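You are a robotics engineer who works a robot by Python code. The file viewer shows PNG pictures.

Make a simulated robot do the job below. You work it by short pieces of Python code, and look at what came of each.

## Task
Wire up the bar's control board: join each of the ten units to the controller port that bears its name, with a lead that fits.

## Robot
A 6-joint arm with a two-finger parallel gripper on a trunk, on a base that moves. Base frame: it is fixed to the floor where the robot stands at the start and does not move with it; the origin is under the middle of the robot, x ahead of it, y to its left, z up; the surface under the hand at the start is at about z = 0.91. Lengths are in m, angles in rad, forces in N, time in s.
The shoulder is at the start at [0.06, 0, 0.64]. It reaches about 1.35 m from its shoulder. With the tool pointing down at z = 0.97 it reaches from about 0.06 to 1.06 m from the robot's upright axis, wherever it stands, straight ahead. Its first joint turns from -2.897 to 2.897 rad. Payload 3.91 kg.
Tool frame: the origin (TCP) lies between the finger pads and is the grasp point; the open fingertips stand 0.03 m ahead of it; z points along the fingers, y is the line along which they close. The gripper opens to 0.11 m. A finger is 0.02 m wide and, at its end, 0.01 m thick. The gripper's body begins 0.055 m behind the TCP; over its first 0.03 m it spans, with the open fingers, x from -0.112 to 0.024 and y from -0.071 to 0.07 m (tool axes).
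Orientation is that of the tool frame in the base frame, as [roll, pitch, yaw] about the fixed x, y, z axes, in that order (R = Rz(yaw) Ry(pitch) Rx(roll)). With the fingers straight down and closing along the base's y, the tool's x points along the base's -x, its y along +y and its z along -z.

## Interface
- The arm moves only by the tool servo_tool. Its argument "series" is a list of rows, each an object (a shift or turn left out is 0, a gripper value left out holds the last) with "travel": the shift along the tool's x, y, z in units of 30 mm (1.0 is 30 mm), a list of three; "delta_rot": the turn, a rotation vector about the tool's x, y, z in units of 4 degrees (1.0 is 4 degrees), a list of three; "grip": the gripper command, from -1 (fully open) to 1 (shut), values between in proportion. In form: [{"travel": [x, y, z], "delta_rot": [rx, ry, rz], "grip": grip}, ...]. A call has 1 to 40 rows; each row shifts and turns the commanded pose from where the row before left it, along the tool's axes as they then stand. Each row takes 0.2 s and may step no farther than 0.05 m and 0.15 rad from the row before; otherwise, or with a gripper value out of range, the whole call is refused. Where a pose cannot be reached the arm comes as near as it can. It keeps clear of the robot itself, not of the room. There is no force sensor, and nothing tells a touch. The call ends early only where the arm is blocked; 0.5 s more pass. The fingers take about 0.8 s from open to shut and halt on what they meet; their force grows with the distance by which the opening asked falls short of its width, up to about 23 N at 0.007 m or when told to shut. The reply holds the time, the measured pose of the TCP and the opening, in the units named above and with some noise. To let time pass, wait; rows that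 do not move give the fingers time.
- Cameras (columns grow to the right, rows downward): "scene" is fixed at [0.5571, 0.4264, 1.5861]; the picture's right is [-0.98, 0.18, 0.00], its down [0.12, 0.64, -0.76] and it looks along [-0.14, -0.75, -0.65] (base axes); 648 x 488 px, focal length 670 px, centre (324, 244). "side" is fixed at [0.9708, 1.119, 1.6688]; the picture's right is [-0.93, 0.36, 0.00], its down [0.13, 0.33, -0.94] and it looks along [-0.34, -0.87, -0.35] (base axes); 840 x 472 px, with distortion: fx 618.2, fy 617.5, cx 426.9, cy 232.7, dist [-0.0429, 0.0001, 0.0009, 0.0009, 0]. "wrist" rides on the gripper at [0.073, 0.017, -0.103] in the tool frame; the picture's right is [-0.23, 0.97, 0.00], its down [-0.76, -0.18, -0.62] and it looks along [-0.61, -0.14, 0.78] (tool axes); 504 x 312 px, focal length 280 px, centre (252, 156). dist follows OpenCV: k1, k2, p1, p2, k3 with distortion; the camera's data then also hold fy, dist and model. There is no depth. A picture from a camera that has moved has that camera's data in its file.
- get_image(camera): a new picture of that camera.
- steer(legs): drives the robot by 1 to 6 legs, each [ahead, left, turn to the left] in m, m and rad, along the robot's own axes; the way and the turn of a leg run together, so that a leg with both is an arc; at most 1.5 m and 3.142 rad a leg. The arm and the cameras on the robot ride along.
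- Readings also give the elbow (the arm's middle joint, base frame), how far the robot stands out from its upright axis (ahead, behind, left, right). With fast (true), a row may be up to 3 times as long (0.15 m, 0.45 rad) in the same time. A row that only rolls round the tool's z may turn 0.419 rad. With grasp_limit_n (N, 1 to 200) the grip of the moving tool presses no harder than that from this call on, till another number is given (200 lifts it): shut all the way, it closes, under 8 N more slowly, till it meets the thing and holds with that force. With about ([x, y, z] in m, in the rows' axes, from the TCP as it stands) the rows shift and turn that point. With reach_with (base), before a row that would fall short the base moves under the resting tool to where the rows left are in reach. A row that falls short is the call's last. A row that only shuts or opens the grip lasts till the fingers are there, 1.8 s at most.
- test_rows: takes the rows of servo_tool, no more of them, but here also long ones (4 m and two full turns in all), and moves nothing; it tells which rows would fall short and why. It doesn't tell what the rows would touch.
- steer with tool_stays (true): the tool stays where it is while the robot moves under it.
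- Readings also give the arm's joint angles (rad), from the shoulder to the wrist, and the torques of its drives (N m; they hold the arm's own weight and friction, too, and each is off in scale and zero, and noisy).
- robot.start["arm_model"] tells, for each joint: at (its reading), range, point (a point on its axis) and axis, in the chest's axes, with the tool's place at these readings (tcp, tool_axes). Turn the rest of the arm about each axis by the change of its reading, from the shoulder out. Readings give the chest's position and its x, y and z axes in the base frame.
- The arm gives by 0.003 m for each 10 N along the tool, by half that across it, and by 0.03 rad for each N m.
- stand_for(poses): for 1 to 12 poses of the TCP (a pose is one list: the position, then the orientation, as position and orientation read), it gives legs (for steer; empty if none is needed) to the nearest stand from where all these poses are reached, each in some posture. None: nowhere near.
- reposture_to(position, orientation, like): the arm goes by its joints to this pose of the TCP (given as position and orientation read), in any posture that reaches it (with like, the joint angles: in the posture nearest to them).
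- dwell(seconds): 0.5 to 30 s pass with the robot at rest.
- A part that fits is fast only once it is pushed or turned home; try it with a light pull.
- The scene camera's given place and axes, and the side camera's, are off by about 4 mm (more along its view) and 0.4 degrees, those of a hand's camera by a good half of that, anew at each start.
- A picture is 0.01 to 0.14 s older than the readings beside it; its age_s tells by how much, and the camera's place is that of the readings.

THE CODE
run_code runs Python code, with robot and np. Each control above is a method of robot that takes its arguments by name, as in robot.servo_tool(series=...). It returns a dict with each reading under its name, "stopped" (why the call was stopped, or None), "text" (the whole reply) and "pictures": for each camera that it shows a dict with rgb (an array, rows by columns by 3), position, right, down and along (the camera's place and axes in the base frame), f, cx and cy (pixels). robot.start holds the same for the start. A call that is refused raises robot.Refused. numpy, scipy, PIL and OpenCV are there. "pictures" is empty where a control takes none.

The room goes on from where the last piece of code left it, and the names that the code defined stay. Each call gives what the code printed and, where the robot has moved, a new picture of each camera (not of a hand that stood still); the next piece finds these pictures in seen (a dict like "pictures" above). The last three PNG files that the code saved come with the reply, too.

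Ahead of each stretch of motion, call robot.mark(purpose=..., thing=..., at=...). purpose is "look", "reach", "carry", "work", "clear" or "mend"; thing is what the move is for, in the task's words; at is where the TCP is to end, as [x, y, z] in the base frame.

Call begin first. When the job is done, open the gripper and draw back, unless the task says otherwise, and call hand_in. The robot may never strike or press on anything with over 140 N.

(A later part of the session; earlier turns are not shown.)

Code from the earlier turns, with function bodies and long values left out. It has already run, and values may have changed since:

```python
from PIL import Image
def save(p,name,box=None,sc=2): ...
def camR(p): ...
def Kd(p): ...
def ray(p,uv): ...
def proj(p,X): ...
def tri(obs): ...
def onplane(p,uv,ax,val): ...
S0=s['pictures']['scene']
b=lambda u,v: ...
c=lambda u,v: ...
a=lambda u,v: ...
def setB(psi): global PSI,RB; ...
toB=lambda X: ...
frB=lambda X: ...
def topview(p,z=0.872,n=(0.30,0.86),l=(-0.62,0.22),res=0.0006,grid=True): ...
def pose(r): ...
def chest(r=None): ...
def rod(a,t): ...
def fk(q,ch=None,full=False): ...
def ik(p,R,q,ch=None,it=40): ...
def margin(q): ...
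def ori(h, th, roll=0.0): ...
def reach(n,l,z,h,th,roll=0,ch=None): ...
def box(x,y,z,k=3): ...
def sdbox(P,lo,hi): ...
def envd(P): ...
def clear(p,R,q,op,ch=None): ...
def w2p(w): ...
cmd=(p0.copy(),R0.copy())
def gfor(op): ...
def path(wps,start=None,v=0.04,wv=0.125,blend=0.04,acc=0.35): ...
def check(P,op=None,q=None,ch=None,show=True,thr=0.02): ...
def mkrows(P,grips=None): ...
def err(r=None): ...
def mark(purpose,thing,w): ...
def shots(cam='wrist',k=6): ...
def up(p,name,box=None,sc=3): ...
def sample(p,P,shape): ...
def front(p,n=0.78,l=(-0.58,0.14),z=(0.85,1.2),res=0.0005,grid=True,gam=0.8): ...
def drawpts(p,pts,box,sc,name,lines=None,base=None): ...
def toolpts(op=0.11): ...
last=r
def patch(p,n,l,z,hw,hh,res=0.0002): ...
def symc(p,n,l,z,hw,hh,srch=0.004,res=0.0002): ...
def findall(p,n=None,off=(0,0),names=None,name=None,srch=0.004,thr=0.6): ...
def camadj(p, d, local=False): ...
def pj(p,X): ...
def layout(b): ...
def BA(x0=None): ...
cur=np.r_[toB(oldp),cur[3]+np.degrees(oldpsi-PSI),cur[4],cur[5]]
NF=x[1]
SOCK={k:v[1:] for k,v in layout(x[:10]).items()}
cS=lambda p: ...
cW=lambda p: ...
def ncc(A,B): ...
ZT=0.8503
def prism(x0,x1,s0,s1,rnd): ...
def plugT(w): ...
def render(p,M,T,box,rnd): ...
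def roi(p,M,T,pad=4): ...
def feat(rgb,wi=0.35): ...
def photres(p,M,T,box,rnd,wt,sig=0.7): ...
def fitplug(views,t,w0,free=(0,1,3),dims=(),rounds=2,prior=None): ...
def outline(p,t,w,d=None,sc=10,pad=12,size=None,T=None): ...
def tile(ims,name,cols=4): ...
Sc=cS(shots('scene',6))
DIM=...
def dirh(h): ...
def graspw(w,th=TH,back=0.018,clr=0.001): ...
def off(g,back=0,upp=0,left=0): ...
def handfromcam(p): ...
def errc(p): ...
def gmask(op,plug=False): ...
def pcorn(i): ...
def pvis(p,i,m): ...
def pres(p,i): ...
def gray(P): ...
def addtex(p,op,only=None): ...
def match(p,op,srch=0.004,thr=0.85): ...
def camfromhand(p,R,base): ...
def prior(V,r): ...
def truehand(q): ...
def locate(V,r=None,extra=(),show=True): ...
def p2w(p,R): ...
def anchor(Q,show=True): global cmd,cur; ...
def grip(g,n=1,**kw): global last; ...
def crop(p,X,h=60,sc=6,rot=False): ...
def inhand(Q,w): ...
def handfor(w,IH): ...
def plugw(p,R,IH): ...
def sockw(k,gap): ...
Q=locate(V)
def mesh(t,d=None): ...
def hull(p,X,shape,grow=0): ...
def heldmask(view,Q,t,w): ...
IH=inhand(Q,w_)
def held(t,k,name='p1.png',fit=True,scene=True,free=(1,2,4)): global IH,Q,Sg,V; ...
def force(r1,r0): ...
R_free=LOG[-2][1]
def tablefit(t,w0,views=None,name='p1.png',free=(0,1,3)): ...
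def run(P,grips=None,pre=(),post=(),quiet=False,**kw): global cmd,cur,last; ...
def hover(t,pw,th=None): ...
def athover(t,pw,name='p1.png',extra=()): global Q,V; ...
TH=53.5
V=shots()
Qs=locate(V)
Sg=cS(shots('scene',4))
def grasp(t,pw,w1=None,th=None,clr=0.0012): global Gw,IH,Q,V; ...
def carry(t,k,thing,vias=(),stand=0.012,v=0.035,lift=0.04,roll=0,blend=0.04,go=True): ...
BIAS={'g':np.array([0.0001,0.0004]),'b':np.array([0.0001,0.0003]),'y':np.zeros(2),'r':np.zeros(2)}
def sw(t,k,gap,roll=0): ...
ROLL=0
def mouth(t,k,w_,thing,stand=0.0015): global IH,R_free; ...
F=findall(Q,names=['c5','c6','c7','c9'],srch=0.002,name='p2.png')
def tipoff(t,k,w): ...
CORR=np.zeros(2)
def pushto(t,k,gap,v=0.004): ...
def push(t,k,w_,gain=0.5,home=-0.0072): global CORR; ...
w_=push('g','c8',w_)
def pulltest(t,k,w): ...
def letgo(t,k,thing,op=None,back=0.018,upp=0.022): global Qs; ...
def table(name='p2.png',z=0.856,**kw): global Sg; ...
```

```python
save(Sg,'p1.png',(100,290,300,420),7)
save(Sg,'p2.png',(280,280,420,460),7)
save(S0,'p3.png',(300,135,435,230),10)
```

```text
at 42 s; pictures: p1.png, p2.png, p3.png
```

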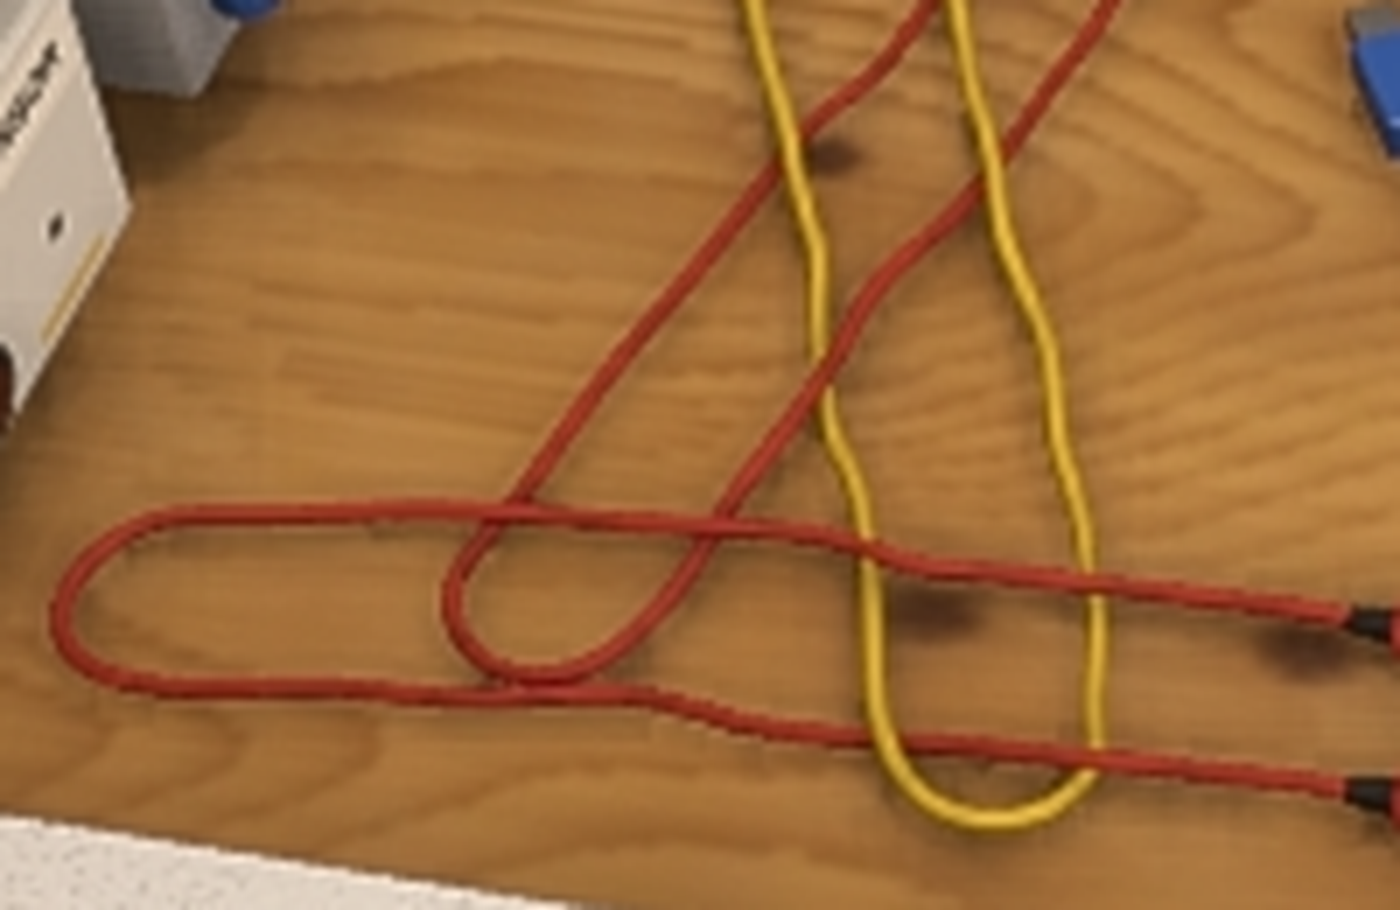

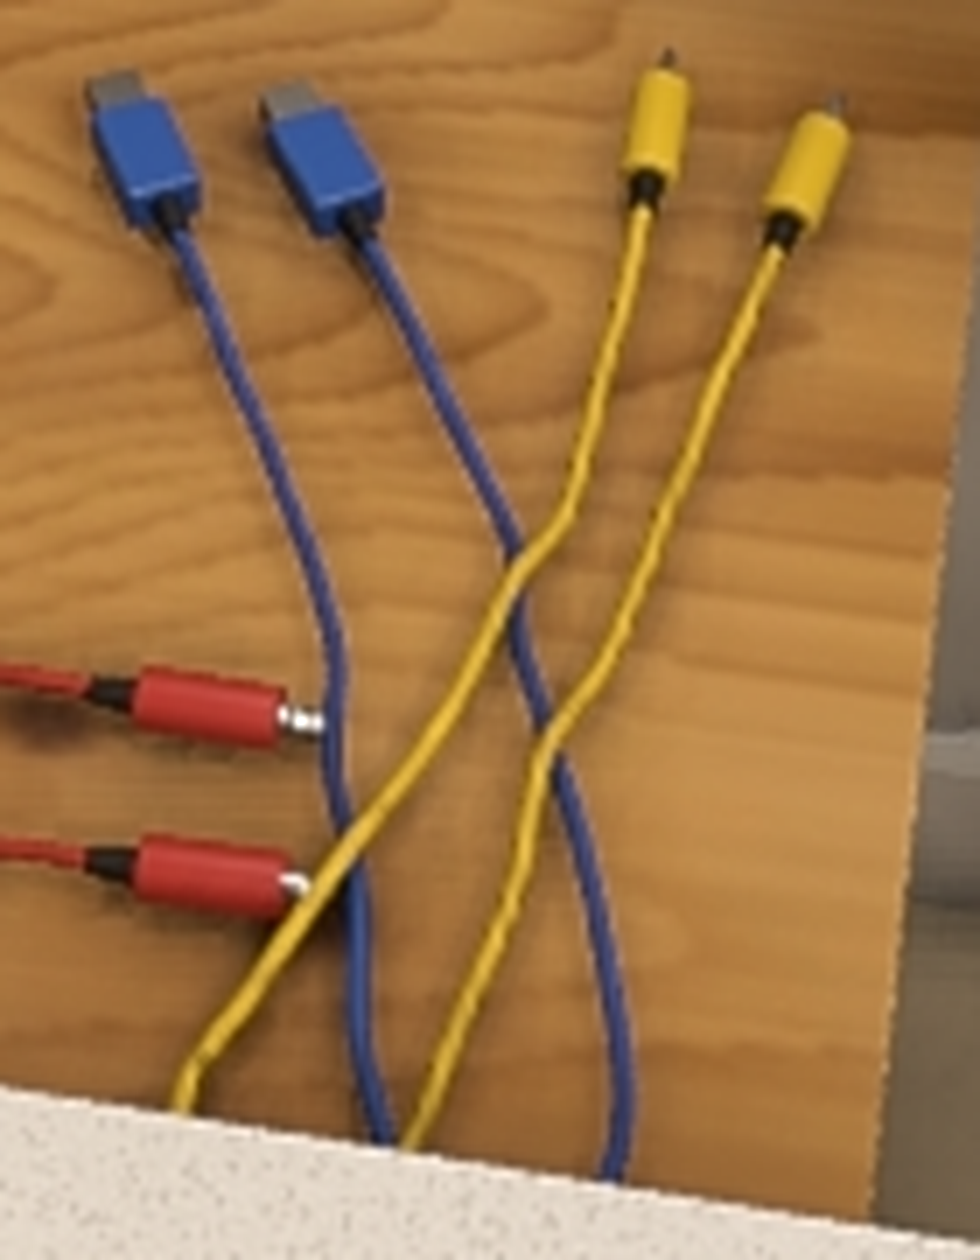

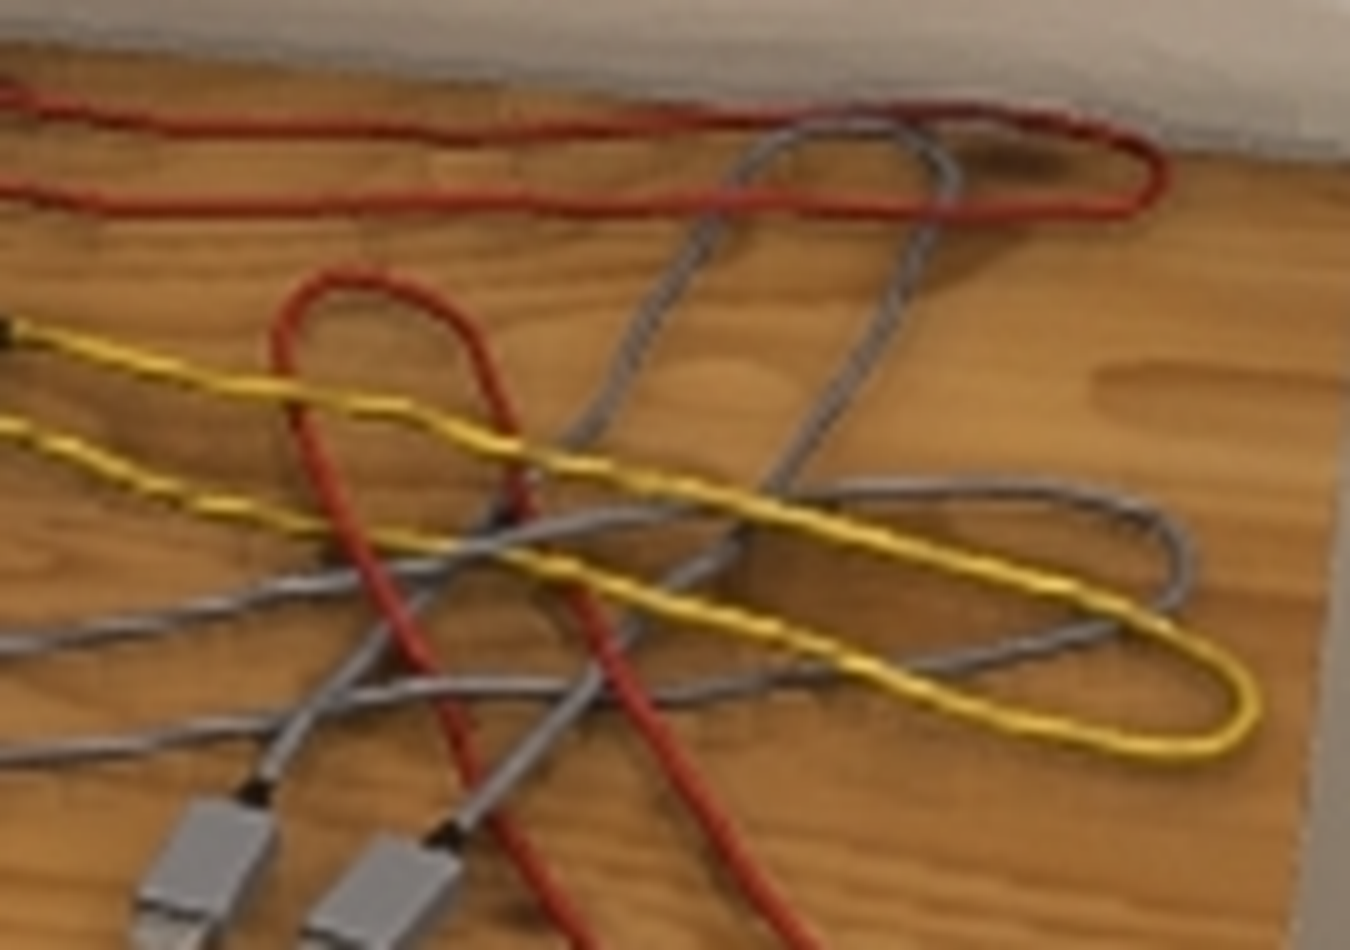

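```python
def reach_to(t,pw,thing,vias=(),th=None,op=None,v=0.04,go=True,hi=0.05,bk=0.02,blend=0.05):
    G,Hv=hover(t,pw,th);P=path(list(vias)+[off(Hv,bk,hi),Hv],v=v,blend=blend);op=op or DIM[t]['W']+0.012;res=check(P,op=op,thr=0.018)
    if not go:return P
    assert res[0]>0.02 and min([v_[0] for v_ in res[2].values()]+[1])>0.004
    mark('reach',thing,G);run(P,grips=gfor(op) if abs(op-last['opening'])>0.0032 else None)
DIM['y'].update(W=0.012,H=0.012)
pw=tablefit('y',[0.716,-0.159,-61],[Sg])
reach_to('y',pw,'yellow lead for STRAW SENSOR',vias=[[0.66,-0.30,1.04,-15,53,0]])
w1=athover('y',pw)
```

```text
plug y [  0.7169  -0.1598   0.8563 -61.0166   0.       0.    ] cost 2.93
rows 13 jmargin 0.52 dq 0.53 q [ 0.36  0.01  0.    2.05 -1.12  0.9   1.73] {}
t 45.1 cur [  0.6955  -0.1212   0.8952 -61.0166  53.5      0.    ] err mm [ 0.6 -0.  -0.2] deg [-0.04 -0.08  0.32] op 0.027
locate: 5 feats, med 0.32 px, shift from readings [-0.2 -0.8 -1. ] [-0.24  0.08 -0.13]
wrist fit: along 1.9 left -0.5 mm, heading -61.4 (-0.4) cost 1.47 | hand-cmd [-0.6 -0.5 -0.5]
at 45 s; pictures: scene, wrist, side, p1.png
```

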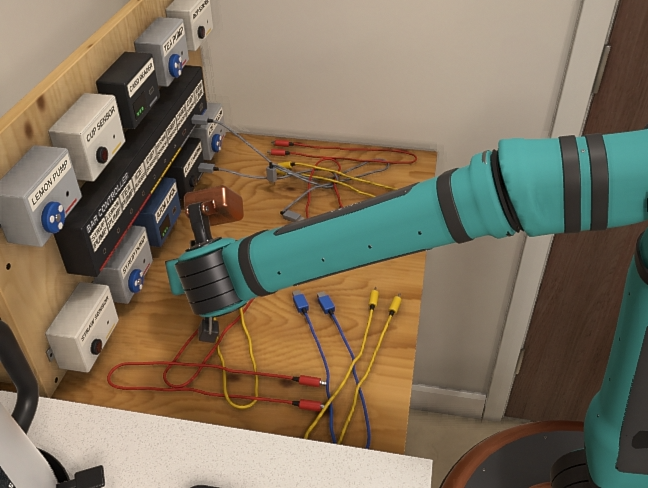

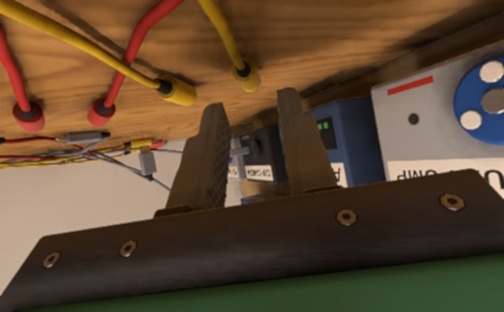

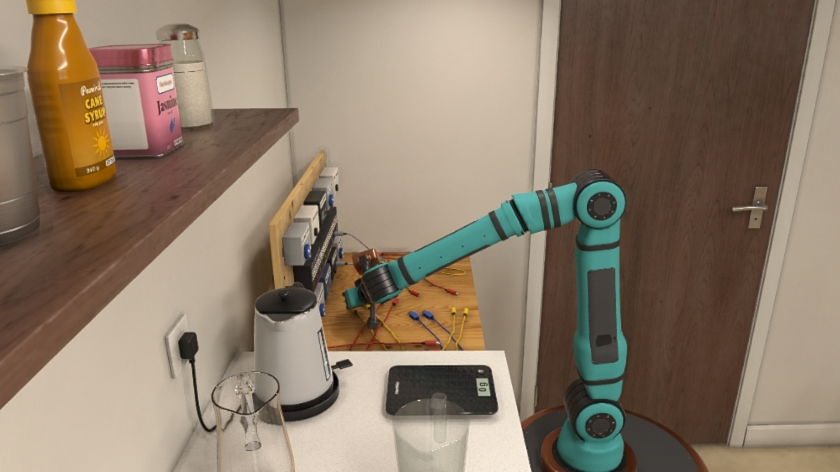

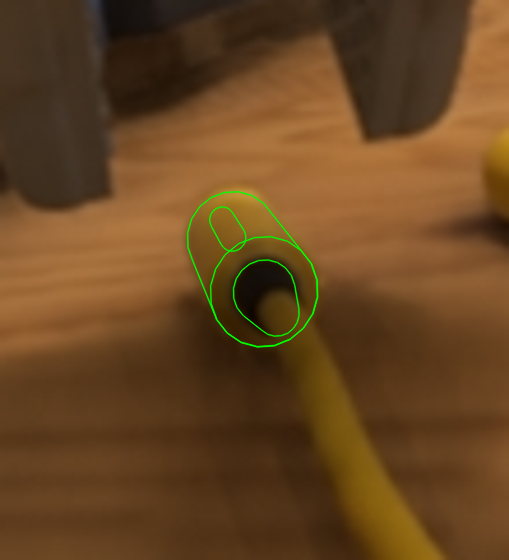

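```python
_path=path
def path(wps,start=None,dqmax=0.26,**kw):
    P=_path(wps,start,**kw);q=np.array(last['joint angles']);w0=np.array(cur if start is None else start);W=np.vstack([w0,P])
    if len(P)<6:return P
    D=np.array([np.interp(np.linspace(0,len(P),4*len(P)+1),np.arange(len(W)),W[:,j]) for j in range(6)]).T;q,_=ik(*w2p(D[0]),q);ds=[]
    for w in D[1:]:
        q2,_=ik(*w2p(w),q);ds.append(max(0.25,np.abs(q2-q).max()/dqmax));q=q2
    S=np.r_[0,np.cumsum(ds)];N=int(np.ceil(S[-1]-1e-6))
    return np.array([np.interp(np.linspace(0,S[-1],N+1)[1:],S,D[:,j]) for j in range(6)]).T
ZW=0.0007
def grasp(t,pw,w1=None,th=None,clr=0.0010):
    global Q,V,IH,Gw
    w=np.array(pw,float);dz=0
    if w1 is not None:
        lf=dirh(pw[3]+90);al=(w1[:3]-pw[:3])@dirh(pw[3]);cam=toB(Q['position']);d=w1[:3]-cam;s_=al/(d@dirh(pw[3]));wf=w1[:3]-d*s_
        dz=float(np.clip(0.5*(wf[2]-w1[2]-ZW),-0.0008,0.0008));w[:3]+=lf*((wf-pw[:3])@lf);w[3]=0.3*pw[3]+0.7*w1[3];print('height corr %.1f mm'%(dz*1e3))
    anchor(Q,False);G=graspw(w,th or TH,clr=clr+dz);P=path([off(G,0.001,0.006),G],v=0.012,blend=0.005);check(P,thr=0.0001)
    run(P,post=[{},{'grip':1.0}]);V=shots();Q=locate(V)
    if len(Q['obs'])>8: anchor(Q)
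    p,R=cmd;w[2]=ZT+DIM[t]['H']/2+0.0015+dz;w[3]=cur[3];w[5]=cur[5];w[4]=1.2
    o,Rp=plugT(w);IH=(R.T@(o-p),R.T@Rp);IH[0][1]=0.0004;print('in hand',IH[0],'opening',last['opening']);Gw=w
    assert abs(last['opening']-DIM[t]['W'])<0.002
grasp('y',pw,w1)
carry('y','b0','yellow lead to the STRAW SENSOR unit',vias=[[0.675,-0.04,0.925,-25,52.5,0]])
w_=held('y','b0')
```

```text
height corr -0.1 mm
rows 4 jmargin 0.51 dq 0.01 q [ 0.38  0.03  0.    2.06 -1.14  0.88  1.76] {}
t 46.8 cur [  0.6992  -0.1283   0.8771 -61.2773  53.5      0.    ] err mm [-0.6  1.2  1.1] deg [ 0.55  0.16 -0.24] op 0.0116
locate: 3 feats, med 0.36 px, shift from readings [-0.1 -0.7 -1. ] [-0.03 -0.06 -0.15]
in hand [-0.0059  0.0004  0.0406] opening 0.0116
rows 14 jmargin 0.41 dq 0.26 q [ 0.37 -0.09  0.    2.1   0.01  0.22 -0.01] {}
t 50.2 cur [ 0.7281  0.0189  0.9171  0.     52.3     0.    ] err mm [-0.1  1.   1.9] deg [ 0.26 -0.3  -0.43] op 0.0116
locate: 9 feats, med 0.17 px, shift from readings [-0.3 -1.1 -0.5] [ 0.07 -0.08  0.03]
in-hand change mm/deg [ 0.    0.11 -0.45  0.   -1.41  0.  ] cost 2.21
gap of body 23.2 mm; tip off socket l,z [-0.16  1.19] yaw,pitch,roll [-0.4  -1.14  0.32] | hand-cmd [ 0.7 -0.   1.7]
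at 50 s; pictures: scene, wrist, side, p1.png
```

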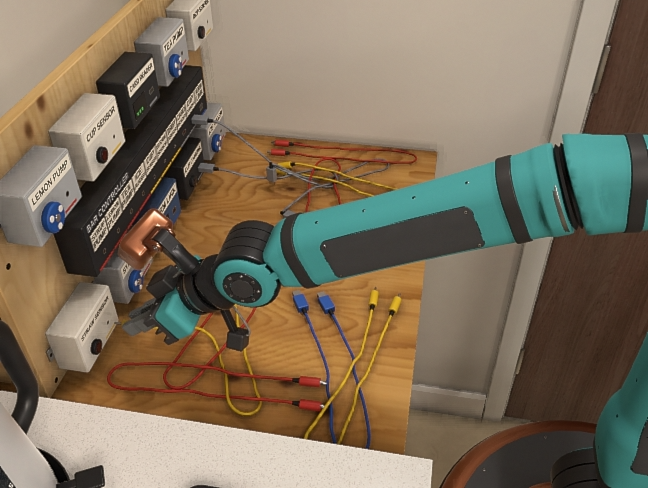

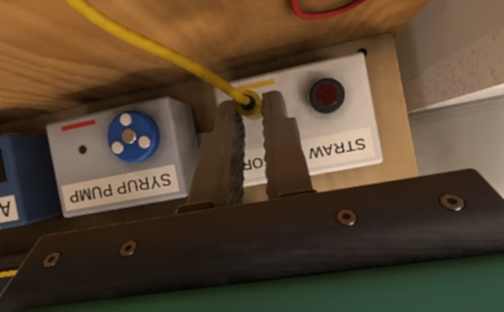

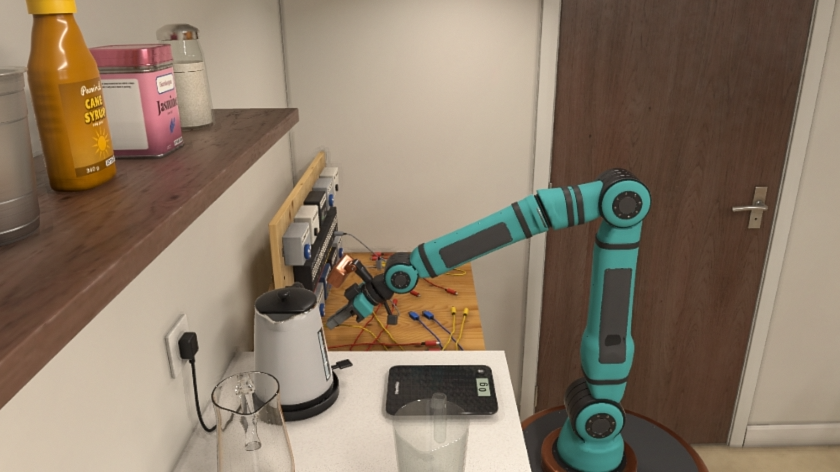

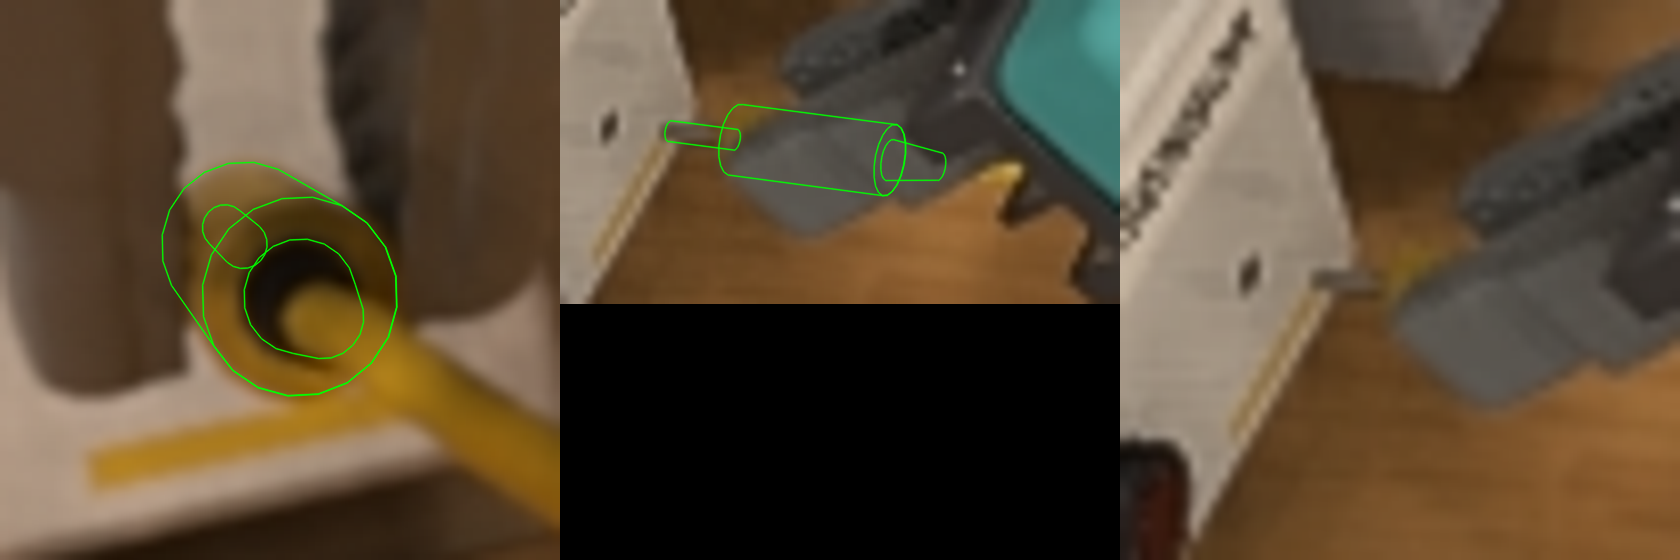

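```python
Sg['mask']=heldmask(Sg,Q,'y',w_);ims=[]
for vs,fr,dm in(([Q],(1,2,4),('W','r0')),([Q,Sg],(0,1,2,4),()),([Sg],(0,2),())):
    wa,da,c_=fitplug(vs,'y',w_,free=fr,dims=dm,rounds=3);print(((wa-w_)*[1e3,1e3,1e3,1,1,1]).round(2),tipoff('y','b0',wa)*1e3,{k:round(float(da[k]),4) for k in dm},c_)
    ims+=[outline(Q,'y',wa,da,size=450,pad=8)[::-1,::-1],outline(Sg,'y',wa,da,size=700,pad=14)]
tile(ims,'p1.png',2)
print(findall(Sg,names=['b0'],srch=0.003),SOCK['b0'])
```

```text
[ 0.   -0.09 -0.11  0.   -0.15  0.  ] [-0.2447  1.0509] {'W': 0.0123, 'r0': 0.0074} 2.2355285872033237
[-0.45  0.05  0.05  0.   -0.05  0.  ] [-0.1041  1.2337] {} 2.3653020813282324
[1.14 0.   0.95 0.   0.   0.  ] [-0.1554  2.1436] {} 2.4212100028596324
{'b0': (array([107.4921, 322.0321]), np.float64(0.019316260216661444), np.float64(0.8970769514610388), np.float64(0.9841217994689941))} [0.0193 0.897 ]
at 50 s; pictures: p1.png
```

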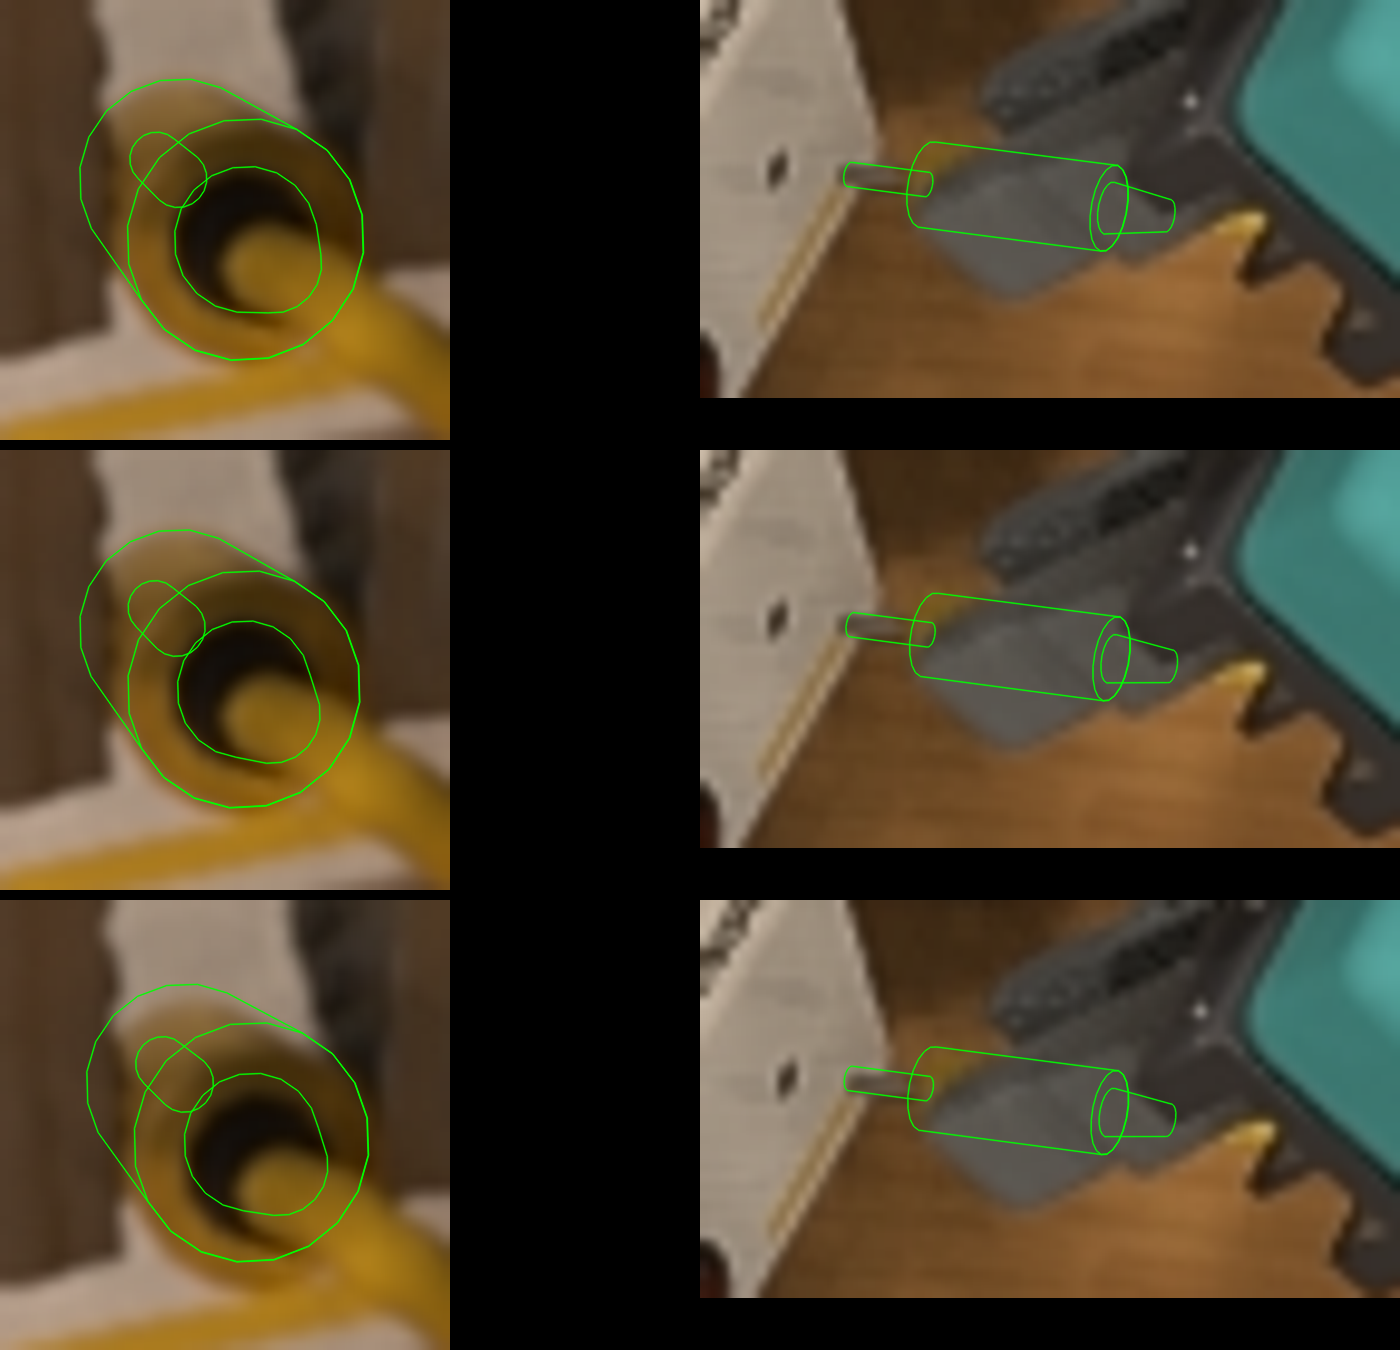

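```python
DIM['y'].update(r0=0.0074);DIM['r'].update(r0=0.0074)
def insert(t,k,w_,thing,tol=0.0009,stand=0.002):
    w=mouth(t,k,w_,thing,stand);e=tipoff(t,k,w)
    if np.abs(e).max()>tol:
        print('re-aim');anchor(Q,False);run(path([handfor(sw(t,k,DIM[t]['tl']+0.0008,ROLL),IH)],v=0.004),quiet=True);w=held(t,k,fit=False)
    return push(t,k,w)
w_=insert('y','b0',w_,'yellow lead into the STRAW SENSOR unit')
```

```text
rows 4 jmargin 0.47 dq 0.01 q [ 0.37 -0.07  0.    2.09  0.02  0.19 -0.02] {}
t 51.6 cur [ 0.7376  0.0188  0.9167  0.0079 53.715  -0.0001] err mm [ 0.8  1.  -1.1] deg [0.02 0.37 0.16] op 0.0116
locate: 10 feats, med 0.16 px, shift from readings [-0.5 -0.4  0.3] [ 0.07 -0.08  0.03]
in-hand change mm/deg [0. 0. 0. 0. 0. 0.] cost 0.00
gap of body 14.4 mm; tip off socket l,z [ 0.94 -0.56] yaw,pitch,roll [ 0.06 -0.45  0.02] | hand-cmd [-0.3  0.9 -0.2]
re-aim
locate: 10 feats, med 0.16 px, shift from readings [-0.5 -0.2  0.4] [ 0.07 -0.06  0.06]
in-hand change mm/deg [0. 0. 0. 0. 0. 0.] cost 0.00
gap of body 12.3 mm; tip off socket l,z [-0.53 -0.08] yaw,pitch,roll [0.02 0.01 0.08] | hand-cmd [ 0.5 -0.6 -0.1]
  pushed to 0.0055000000000000005 force [ 3.5 -1.3 -0.2]
locate: 10 feats, med 0.20 px, shift from readings [-0.1 -0.3  0.1] [ 0.1  -0.03  0.04]
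in-hand change mm/deg [0. 0. 0. 0. 0. 0.] cost 0.00
gap of body 6.5 mm; tip off socket l,z [0.06 0.43] yaw,pitch,roll [ 0.09 -0.03  0.11] | hand-cmd [-1.  -0.3  0.4]
  pushed to -0.0072 force [19.   0.2 -0.9]
locate: 11 feats, med 0.16 px, shift from readings [-0.2 -1.1 -0.4] [ 0.04  0.01 -0.  ]
in-hand change mm/deg [0. 0. 0. 0. 0. 0.] cost 0.00
gap of body 0.1 mm; tip off socket l,z [0.03 0.13] yaw,pitch,roll [ 0.05 -0.51  0.05] | hand-cmd [-7.1 -0.3  0.5]
at 55 s; pictures: scene, wrist, side, p1.png
```

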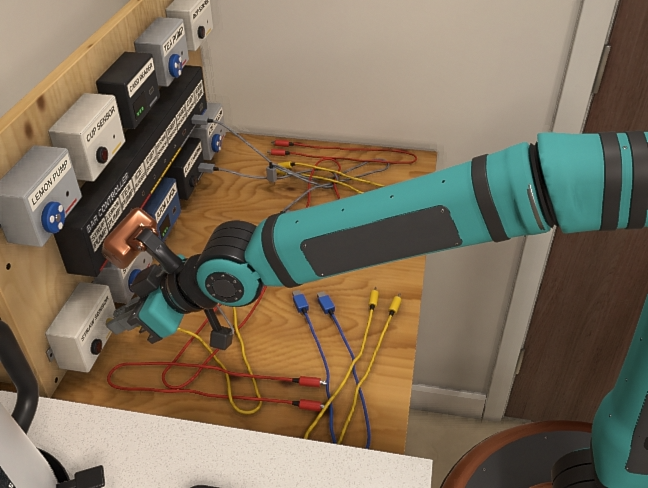

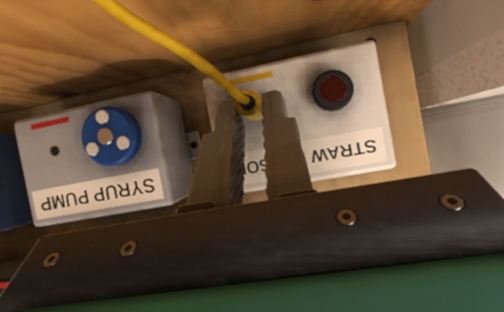

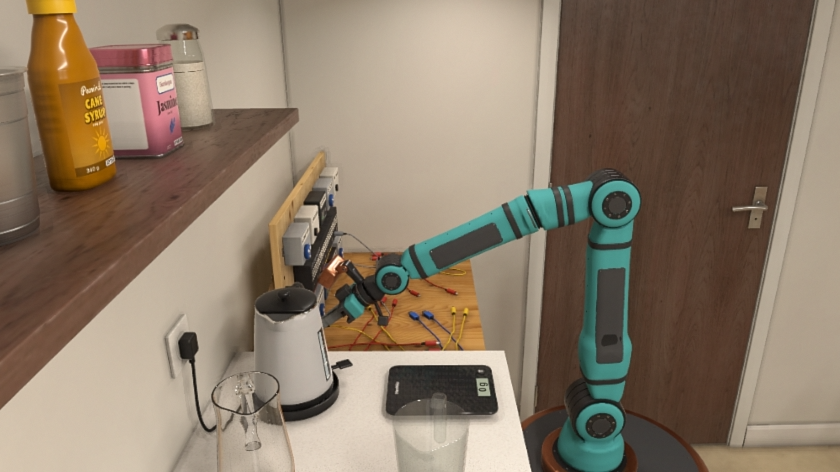

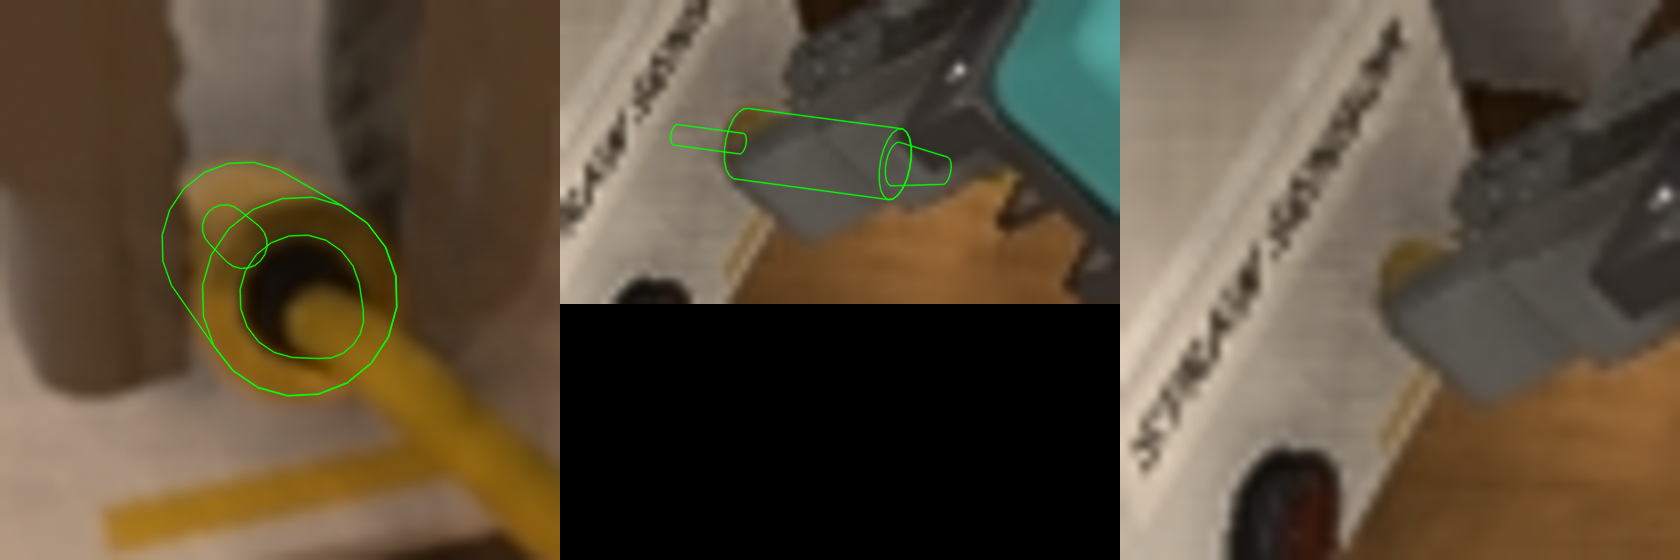

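```python
BIAS['y']=np.array([0.0,0.0002])
def addnow(Qx,op,only):
    if len(Qx['obs'])>=8: return addtex(Qx,op,only)
if pulltest('y','b0',w_):
    letgo('y','b0','yellow lead in the STRAW SENSOR unit');table()
    save(shots('side',4),'p3.png',(310,240,490,360),7)
```

```text
pull: force [-4.  -1.4  0.4]
locate: 11 feats, med 0.14 px, shift from readings [-0.4 -1.1 -0.5] [ 0.1   0.05 -0.01]
in-hand change mm/deg [0. 0. 0. 0. 0. 0.] cost 0.00
gap of body -0.0 mm; tip off socket l,z [-0.06  0.16] yaw,pitch,roll [0.1  0.04 0.05] | hand-cmd [ 1.6 -0.2 -0.1]
  came out by -0.11 mm
locate: 11 feats, med 0.12 px, shift from readings [-0.9 -0.2  0. ] [ 0.03 -0.    0.02]
seated plug off [ 0.   -0.18  0.05  0.34  0.14  0.  ] cost 1.96
at 57 s; pictures: scene, wrist, side, p1.png, p2.png, p3.png
```

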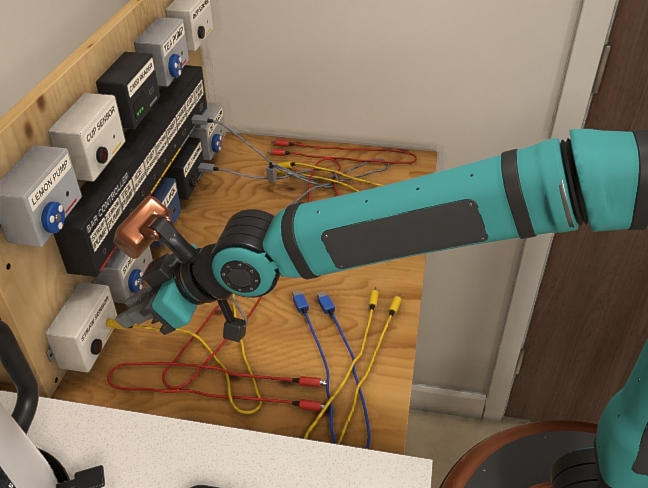

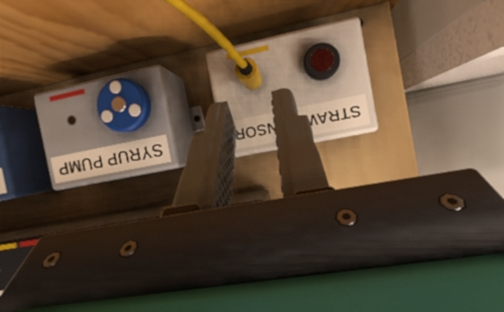

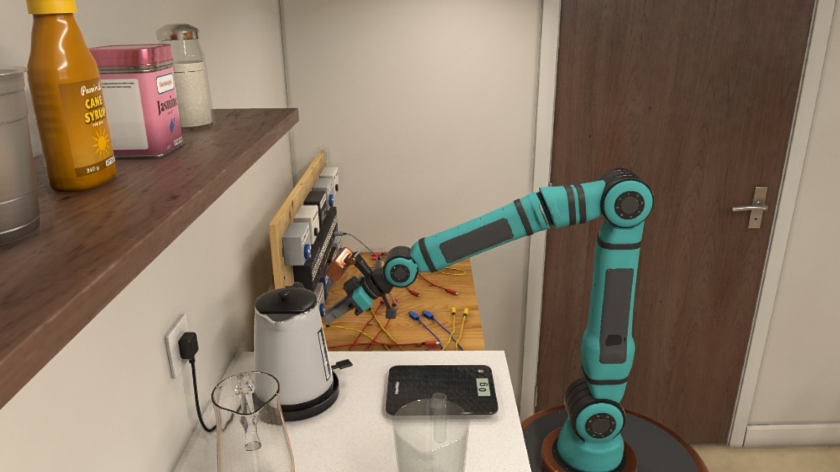

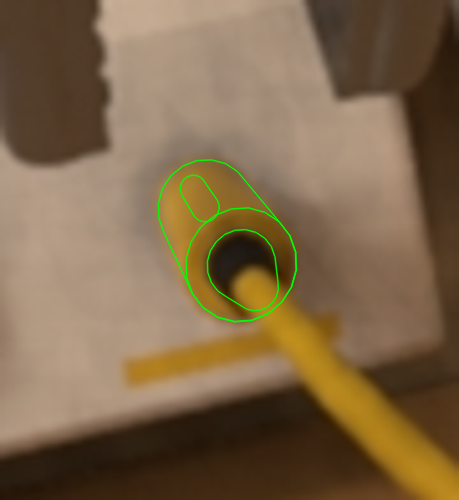

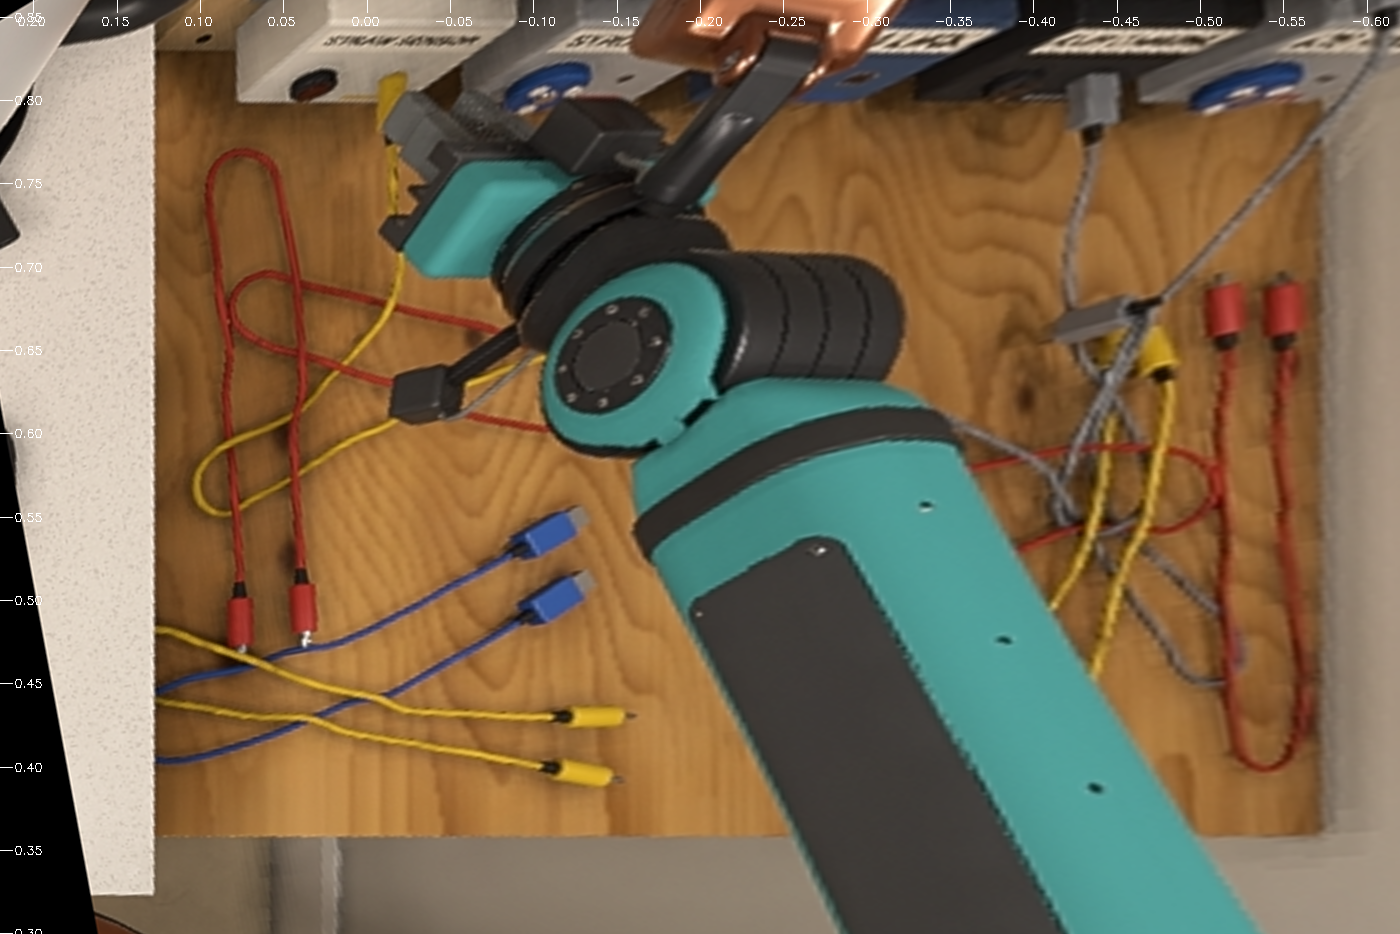

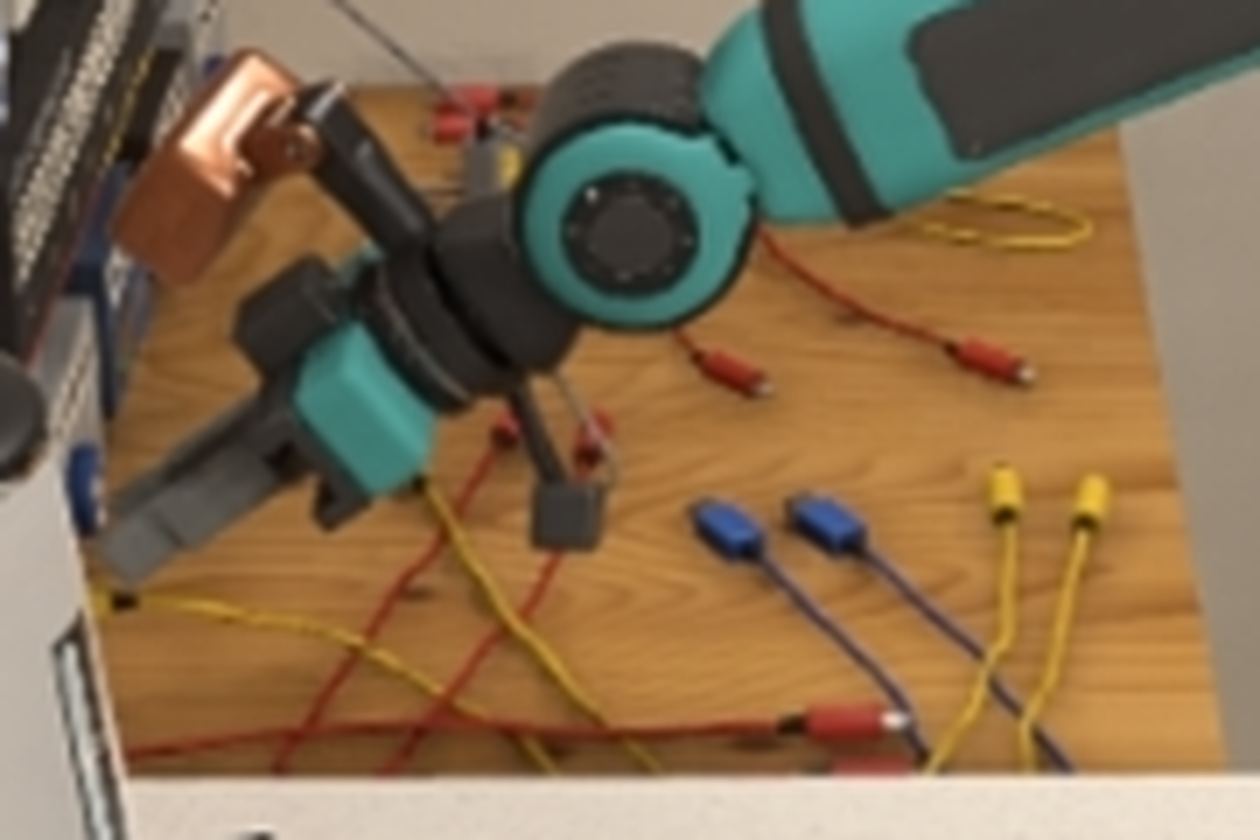

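```python
pw=tablefit('y',[0.684,-0.180,-58],[Sc],name=None)
reach_to('y',pw,'other end of the yellow lead',vias=[[0.68,-0.03,0.97,-18,53,0]],hi=0.04)
w1=athover('y',pw)
```

```text
plug y [  0.6818  -0.1793   0.8563 -56.9064   0.       0.    ] cost 2.81
rows 13 jmargin 0.44 dq 0.24 q [ 0.41 -0.06  0.    2.13 -1.14  0.8   1.67] {}
t 60.4 cur [  0.6577  -0.1423   0.8952 -56.9064  53.5      0.    ] err mm [ 0.1 -1.6  0.1] deg [ 0.12 -0.31  0.02] op 0.0217
locate: 6 feats, med 0.40 px, shift from readings [-0.  -0.  -0.6] [-0.04  0.02 -0.17]
wrist fit: along -4.2 left -2.9 mm, heading -64.5 (-7.6) cost 0.99 | hand-cmd [ 0.4 -1.2 -0.5]
at 60 s; pictures: scene, wrist, side, p1.png
```

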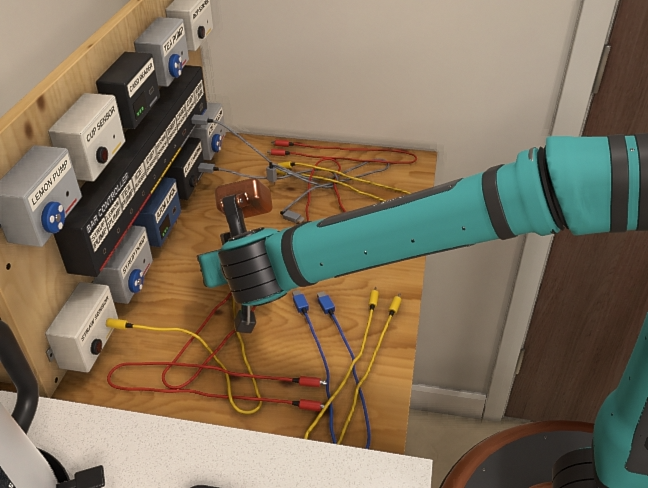

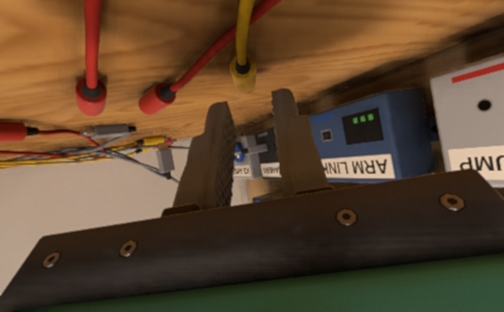

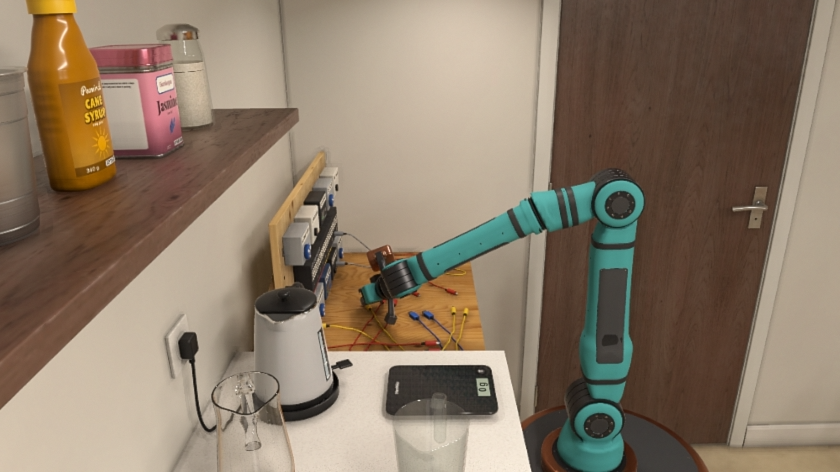

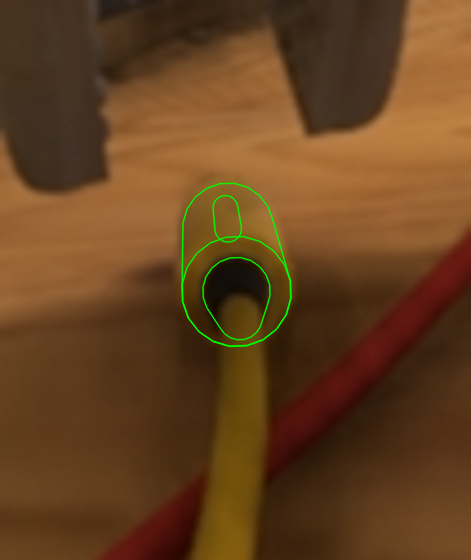

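```python
def wristonly(w1):
    w=np.array(w1);d=w[:3]-toB(Q['position']);w[:3]+=d*(ZW/d[2]);w[2]=w1[2];return w
pw=wristonly(w1);print(pw)
grasp('y',pw)
carry('y','c5','yellow lead to the STRAW SENSOR port',vias=[[0.675,-0.20,0.97,-30,52.5,0]],stand=0.014)
w_=held('y','c5')
```

```text
[  0.6758  -0.1748   0.8563 -64.4597   0.       0.    ]
rows 4 jmargin 0.44 dq 0.06 q [ 0.39 -0.01  0.    2.11 -1.14  0.91  1.79] {}
t 62.2 cur [  0.6602  -0.1422   0.8772 -64.4597  53.5      0.    ] err mm [-0.   0.3  0.2] deg [0.02 0.07 0.24] op 0.0114
locate: 3 feats, med 0.24 px, shift from readings [-0.5 -0.5 -0.7] [-0.15  0.01 -0.22]
in hand [-0.0059  0.0004  0.0406] opening 0.0114
rows 16 jmargin 0.47 dq 0.25 q [ 0.85 -0.02  0.    1.85  0.72  0.59 -0.94] {}
t 66.2 cur [ 0.7261 -0.2457  1.0162  0.     52.3     0.    ] err mm [1.8 0.6 0.1] deg [ 0.19 -0.24  0.05] op 0.0114
locate: 24 feats, med 0.19 px, shift from readings [ 0.1 -1.  -0.6] [-0.05  0.06 -0.05]
in-hand change mm/deg [ 0.    0.24  0.    0.   -0.72  0.  ] cost 2.61
gap of body 24.7 mm; tip off socket l,z [ 1.   -0.28] yaw,pitch,roll [ 0.13 -0.36  0.19] | hand-cmd [ 1.2  0.6 -0.4]
at 66 s; pictures: scene, wrist, side, p1.png
```

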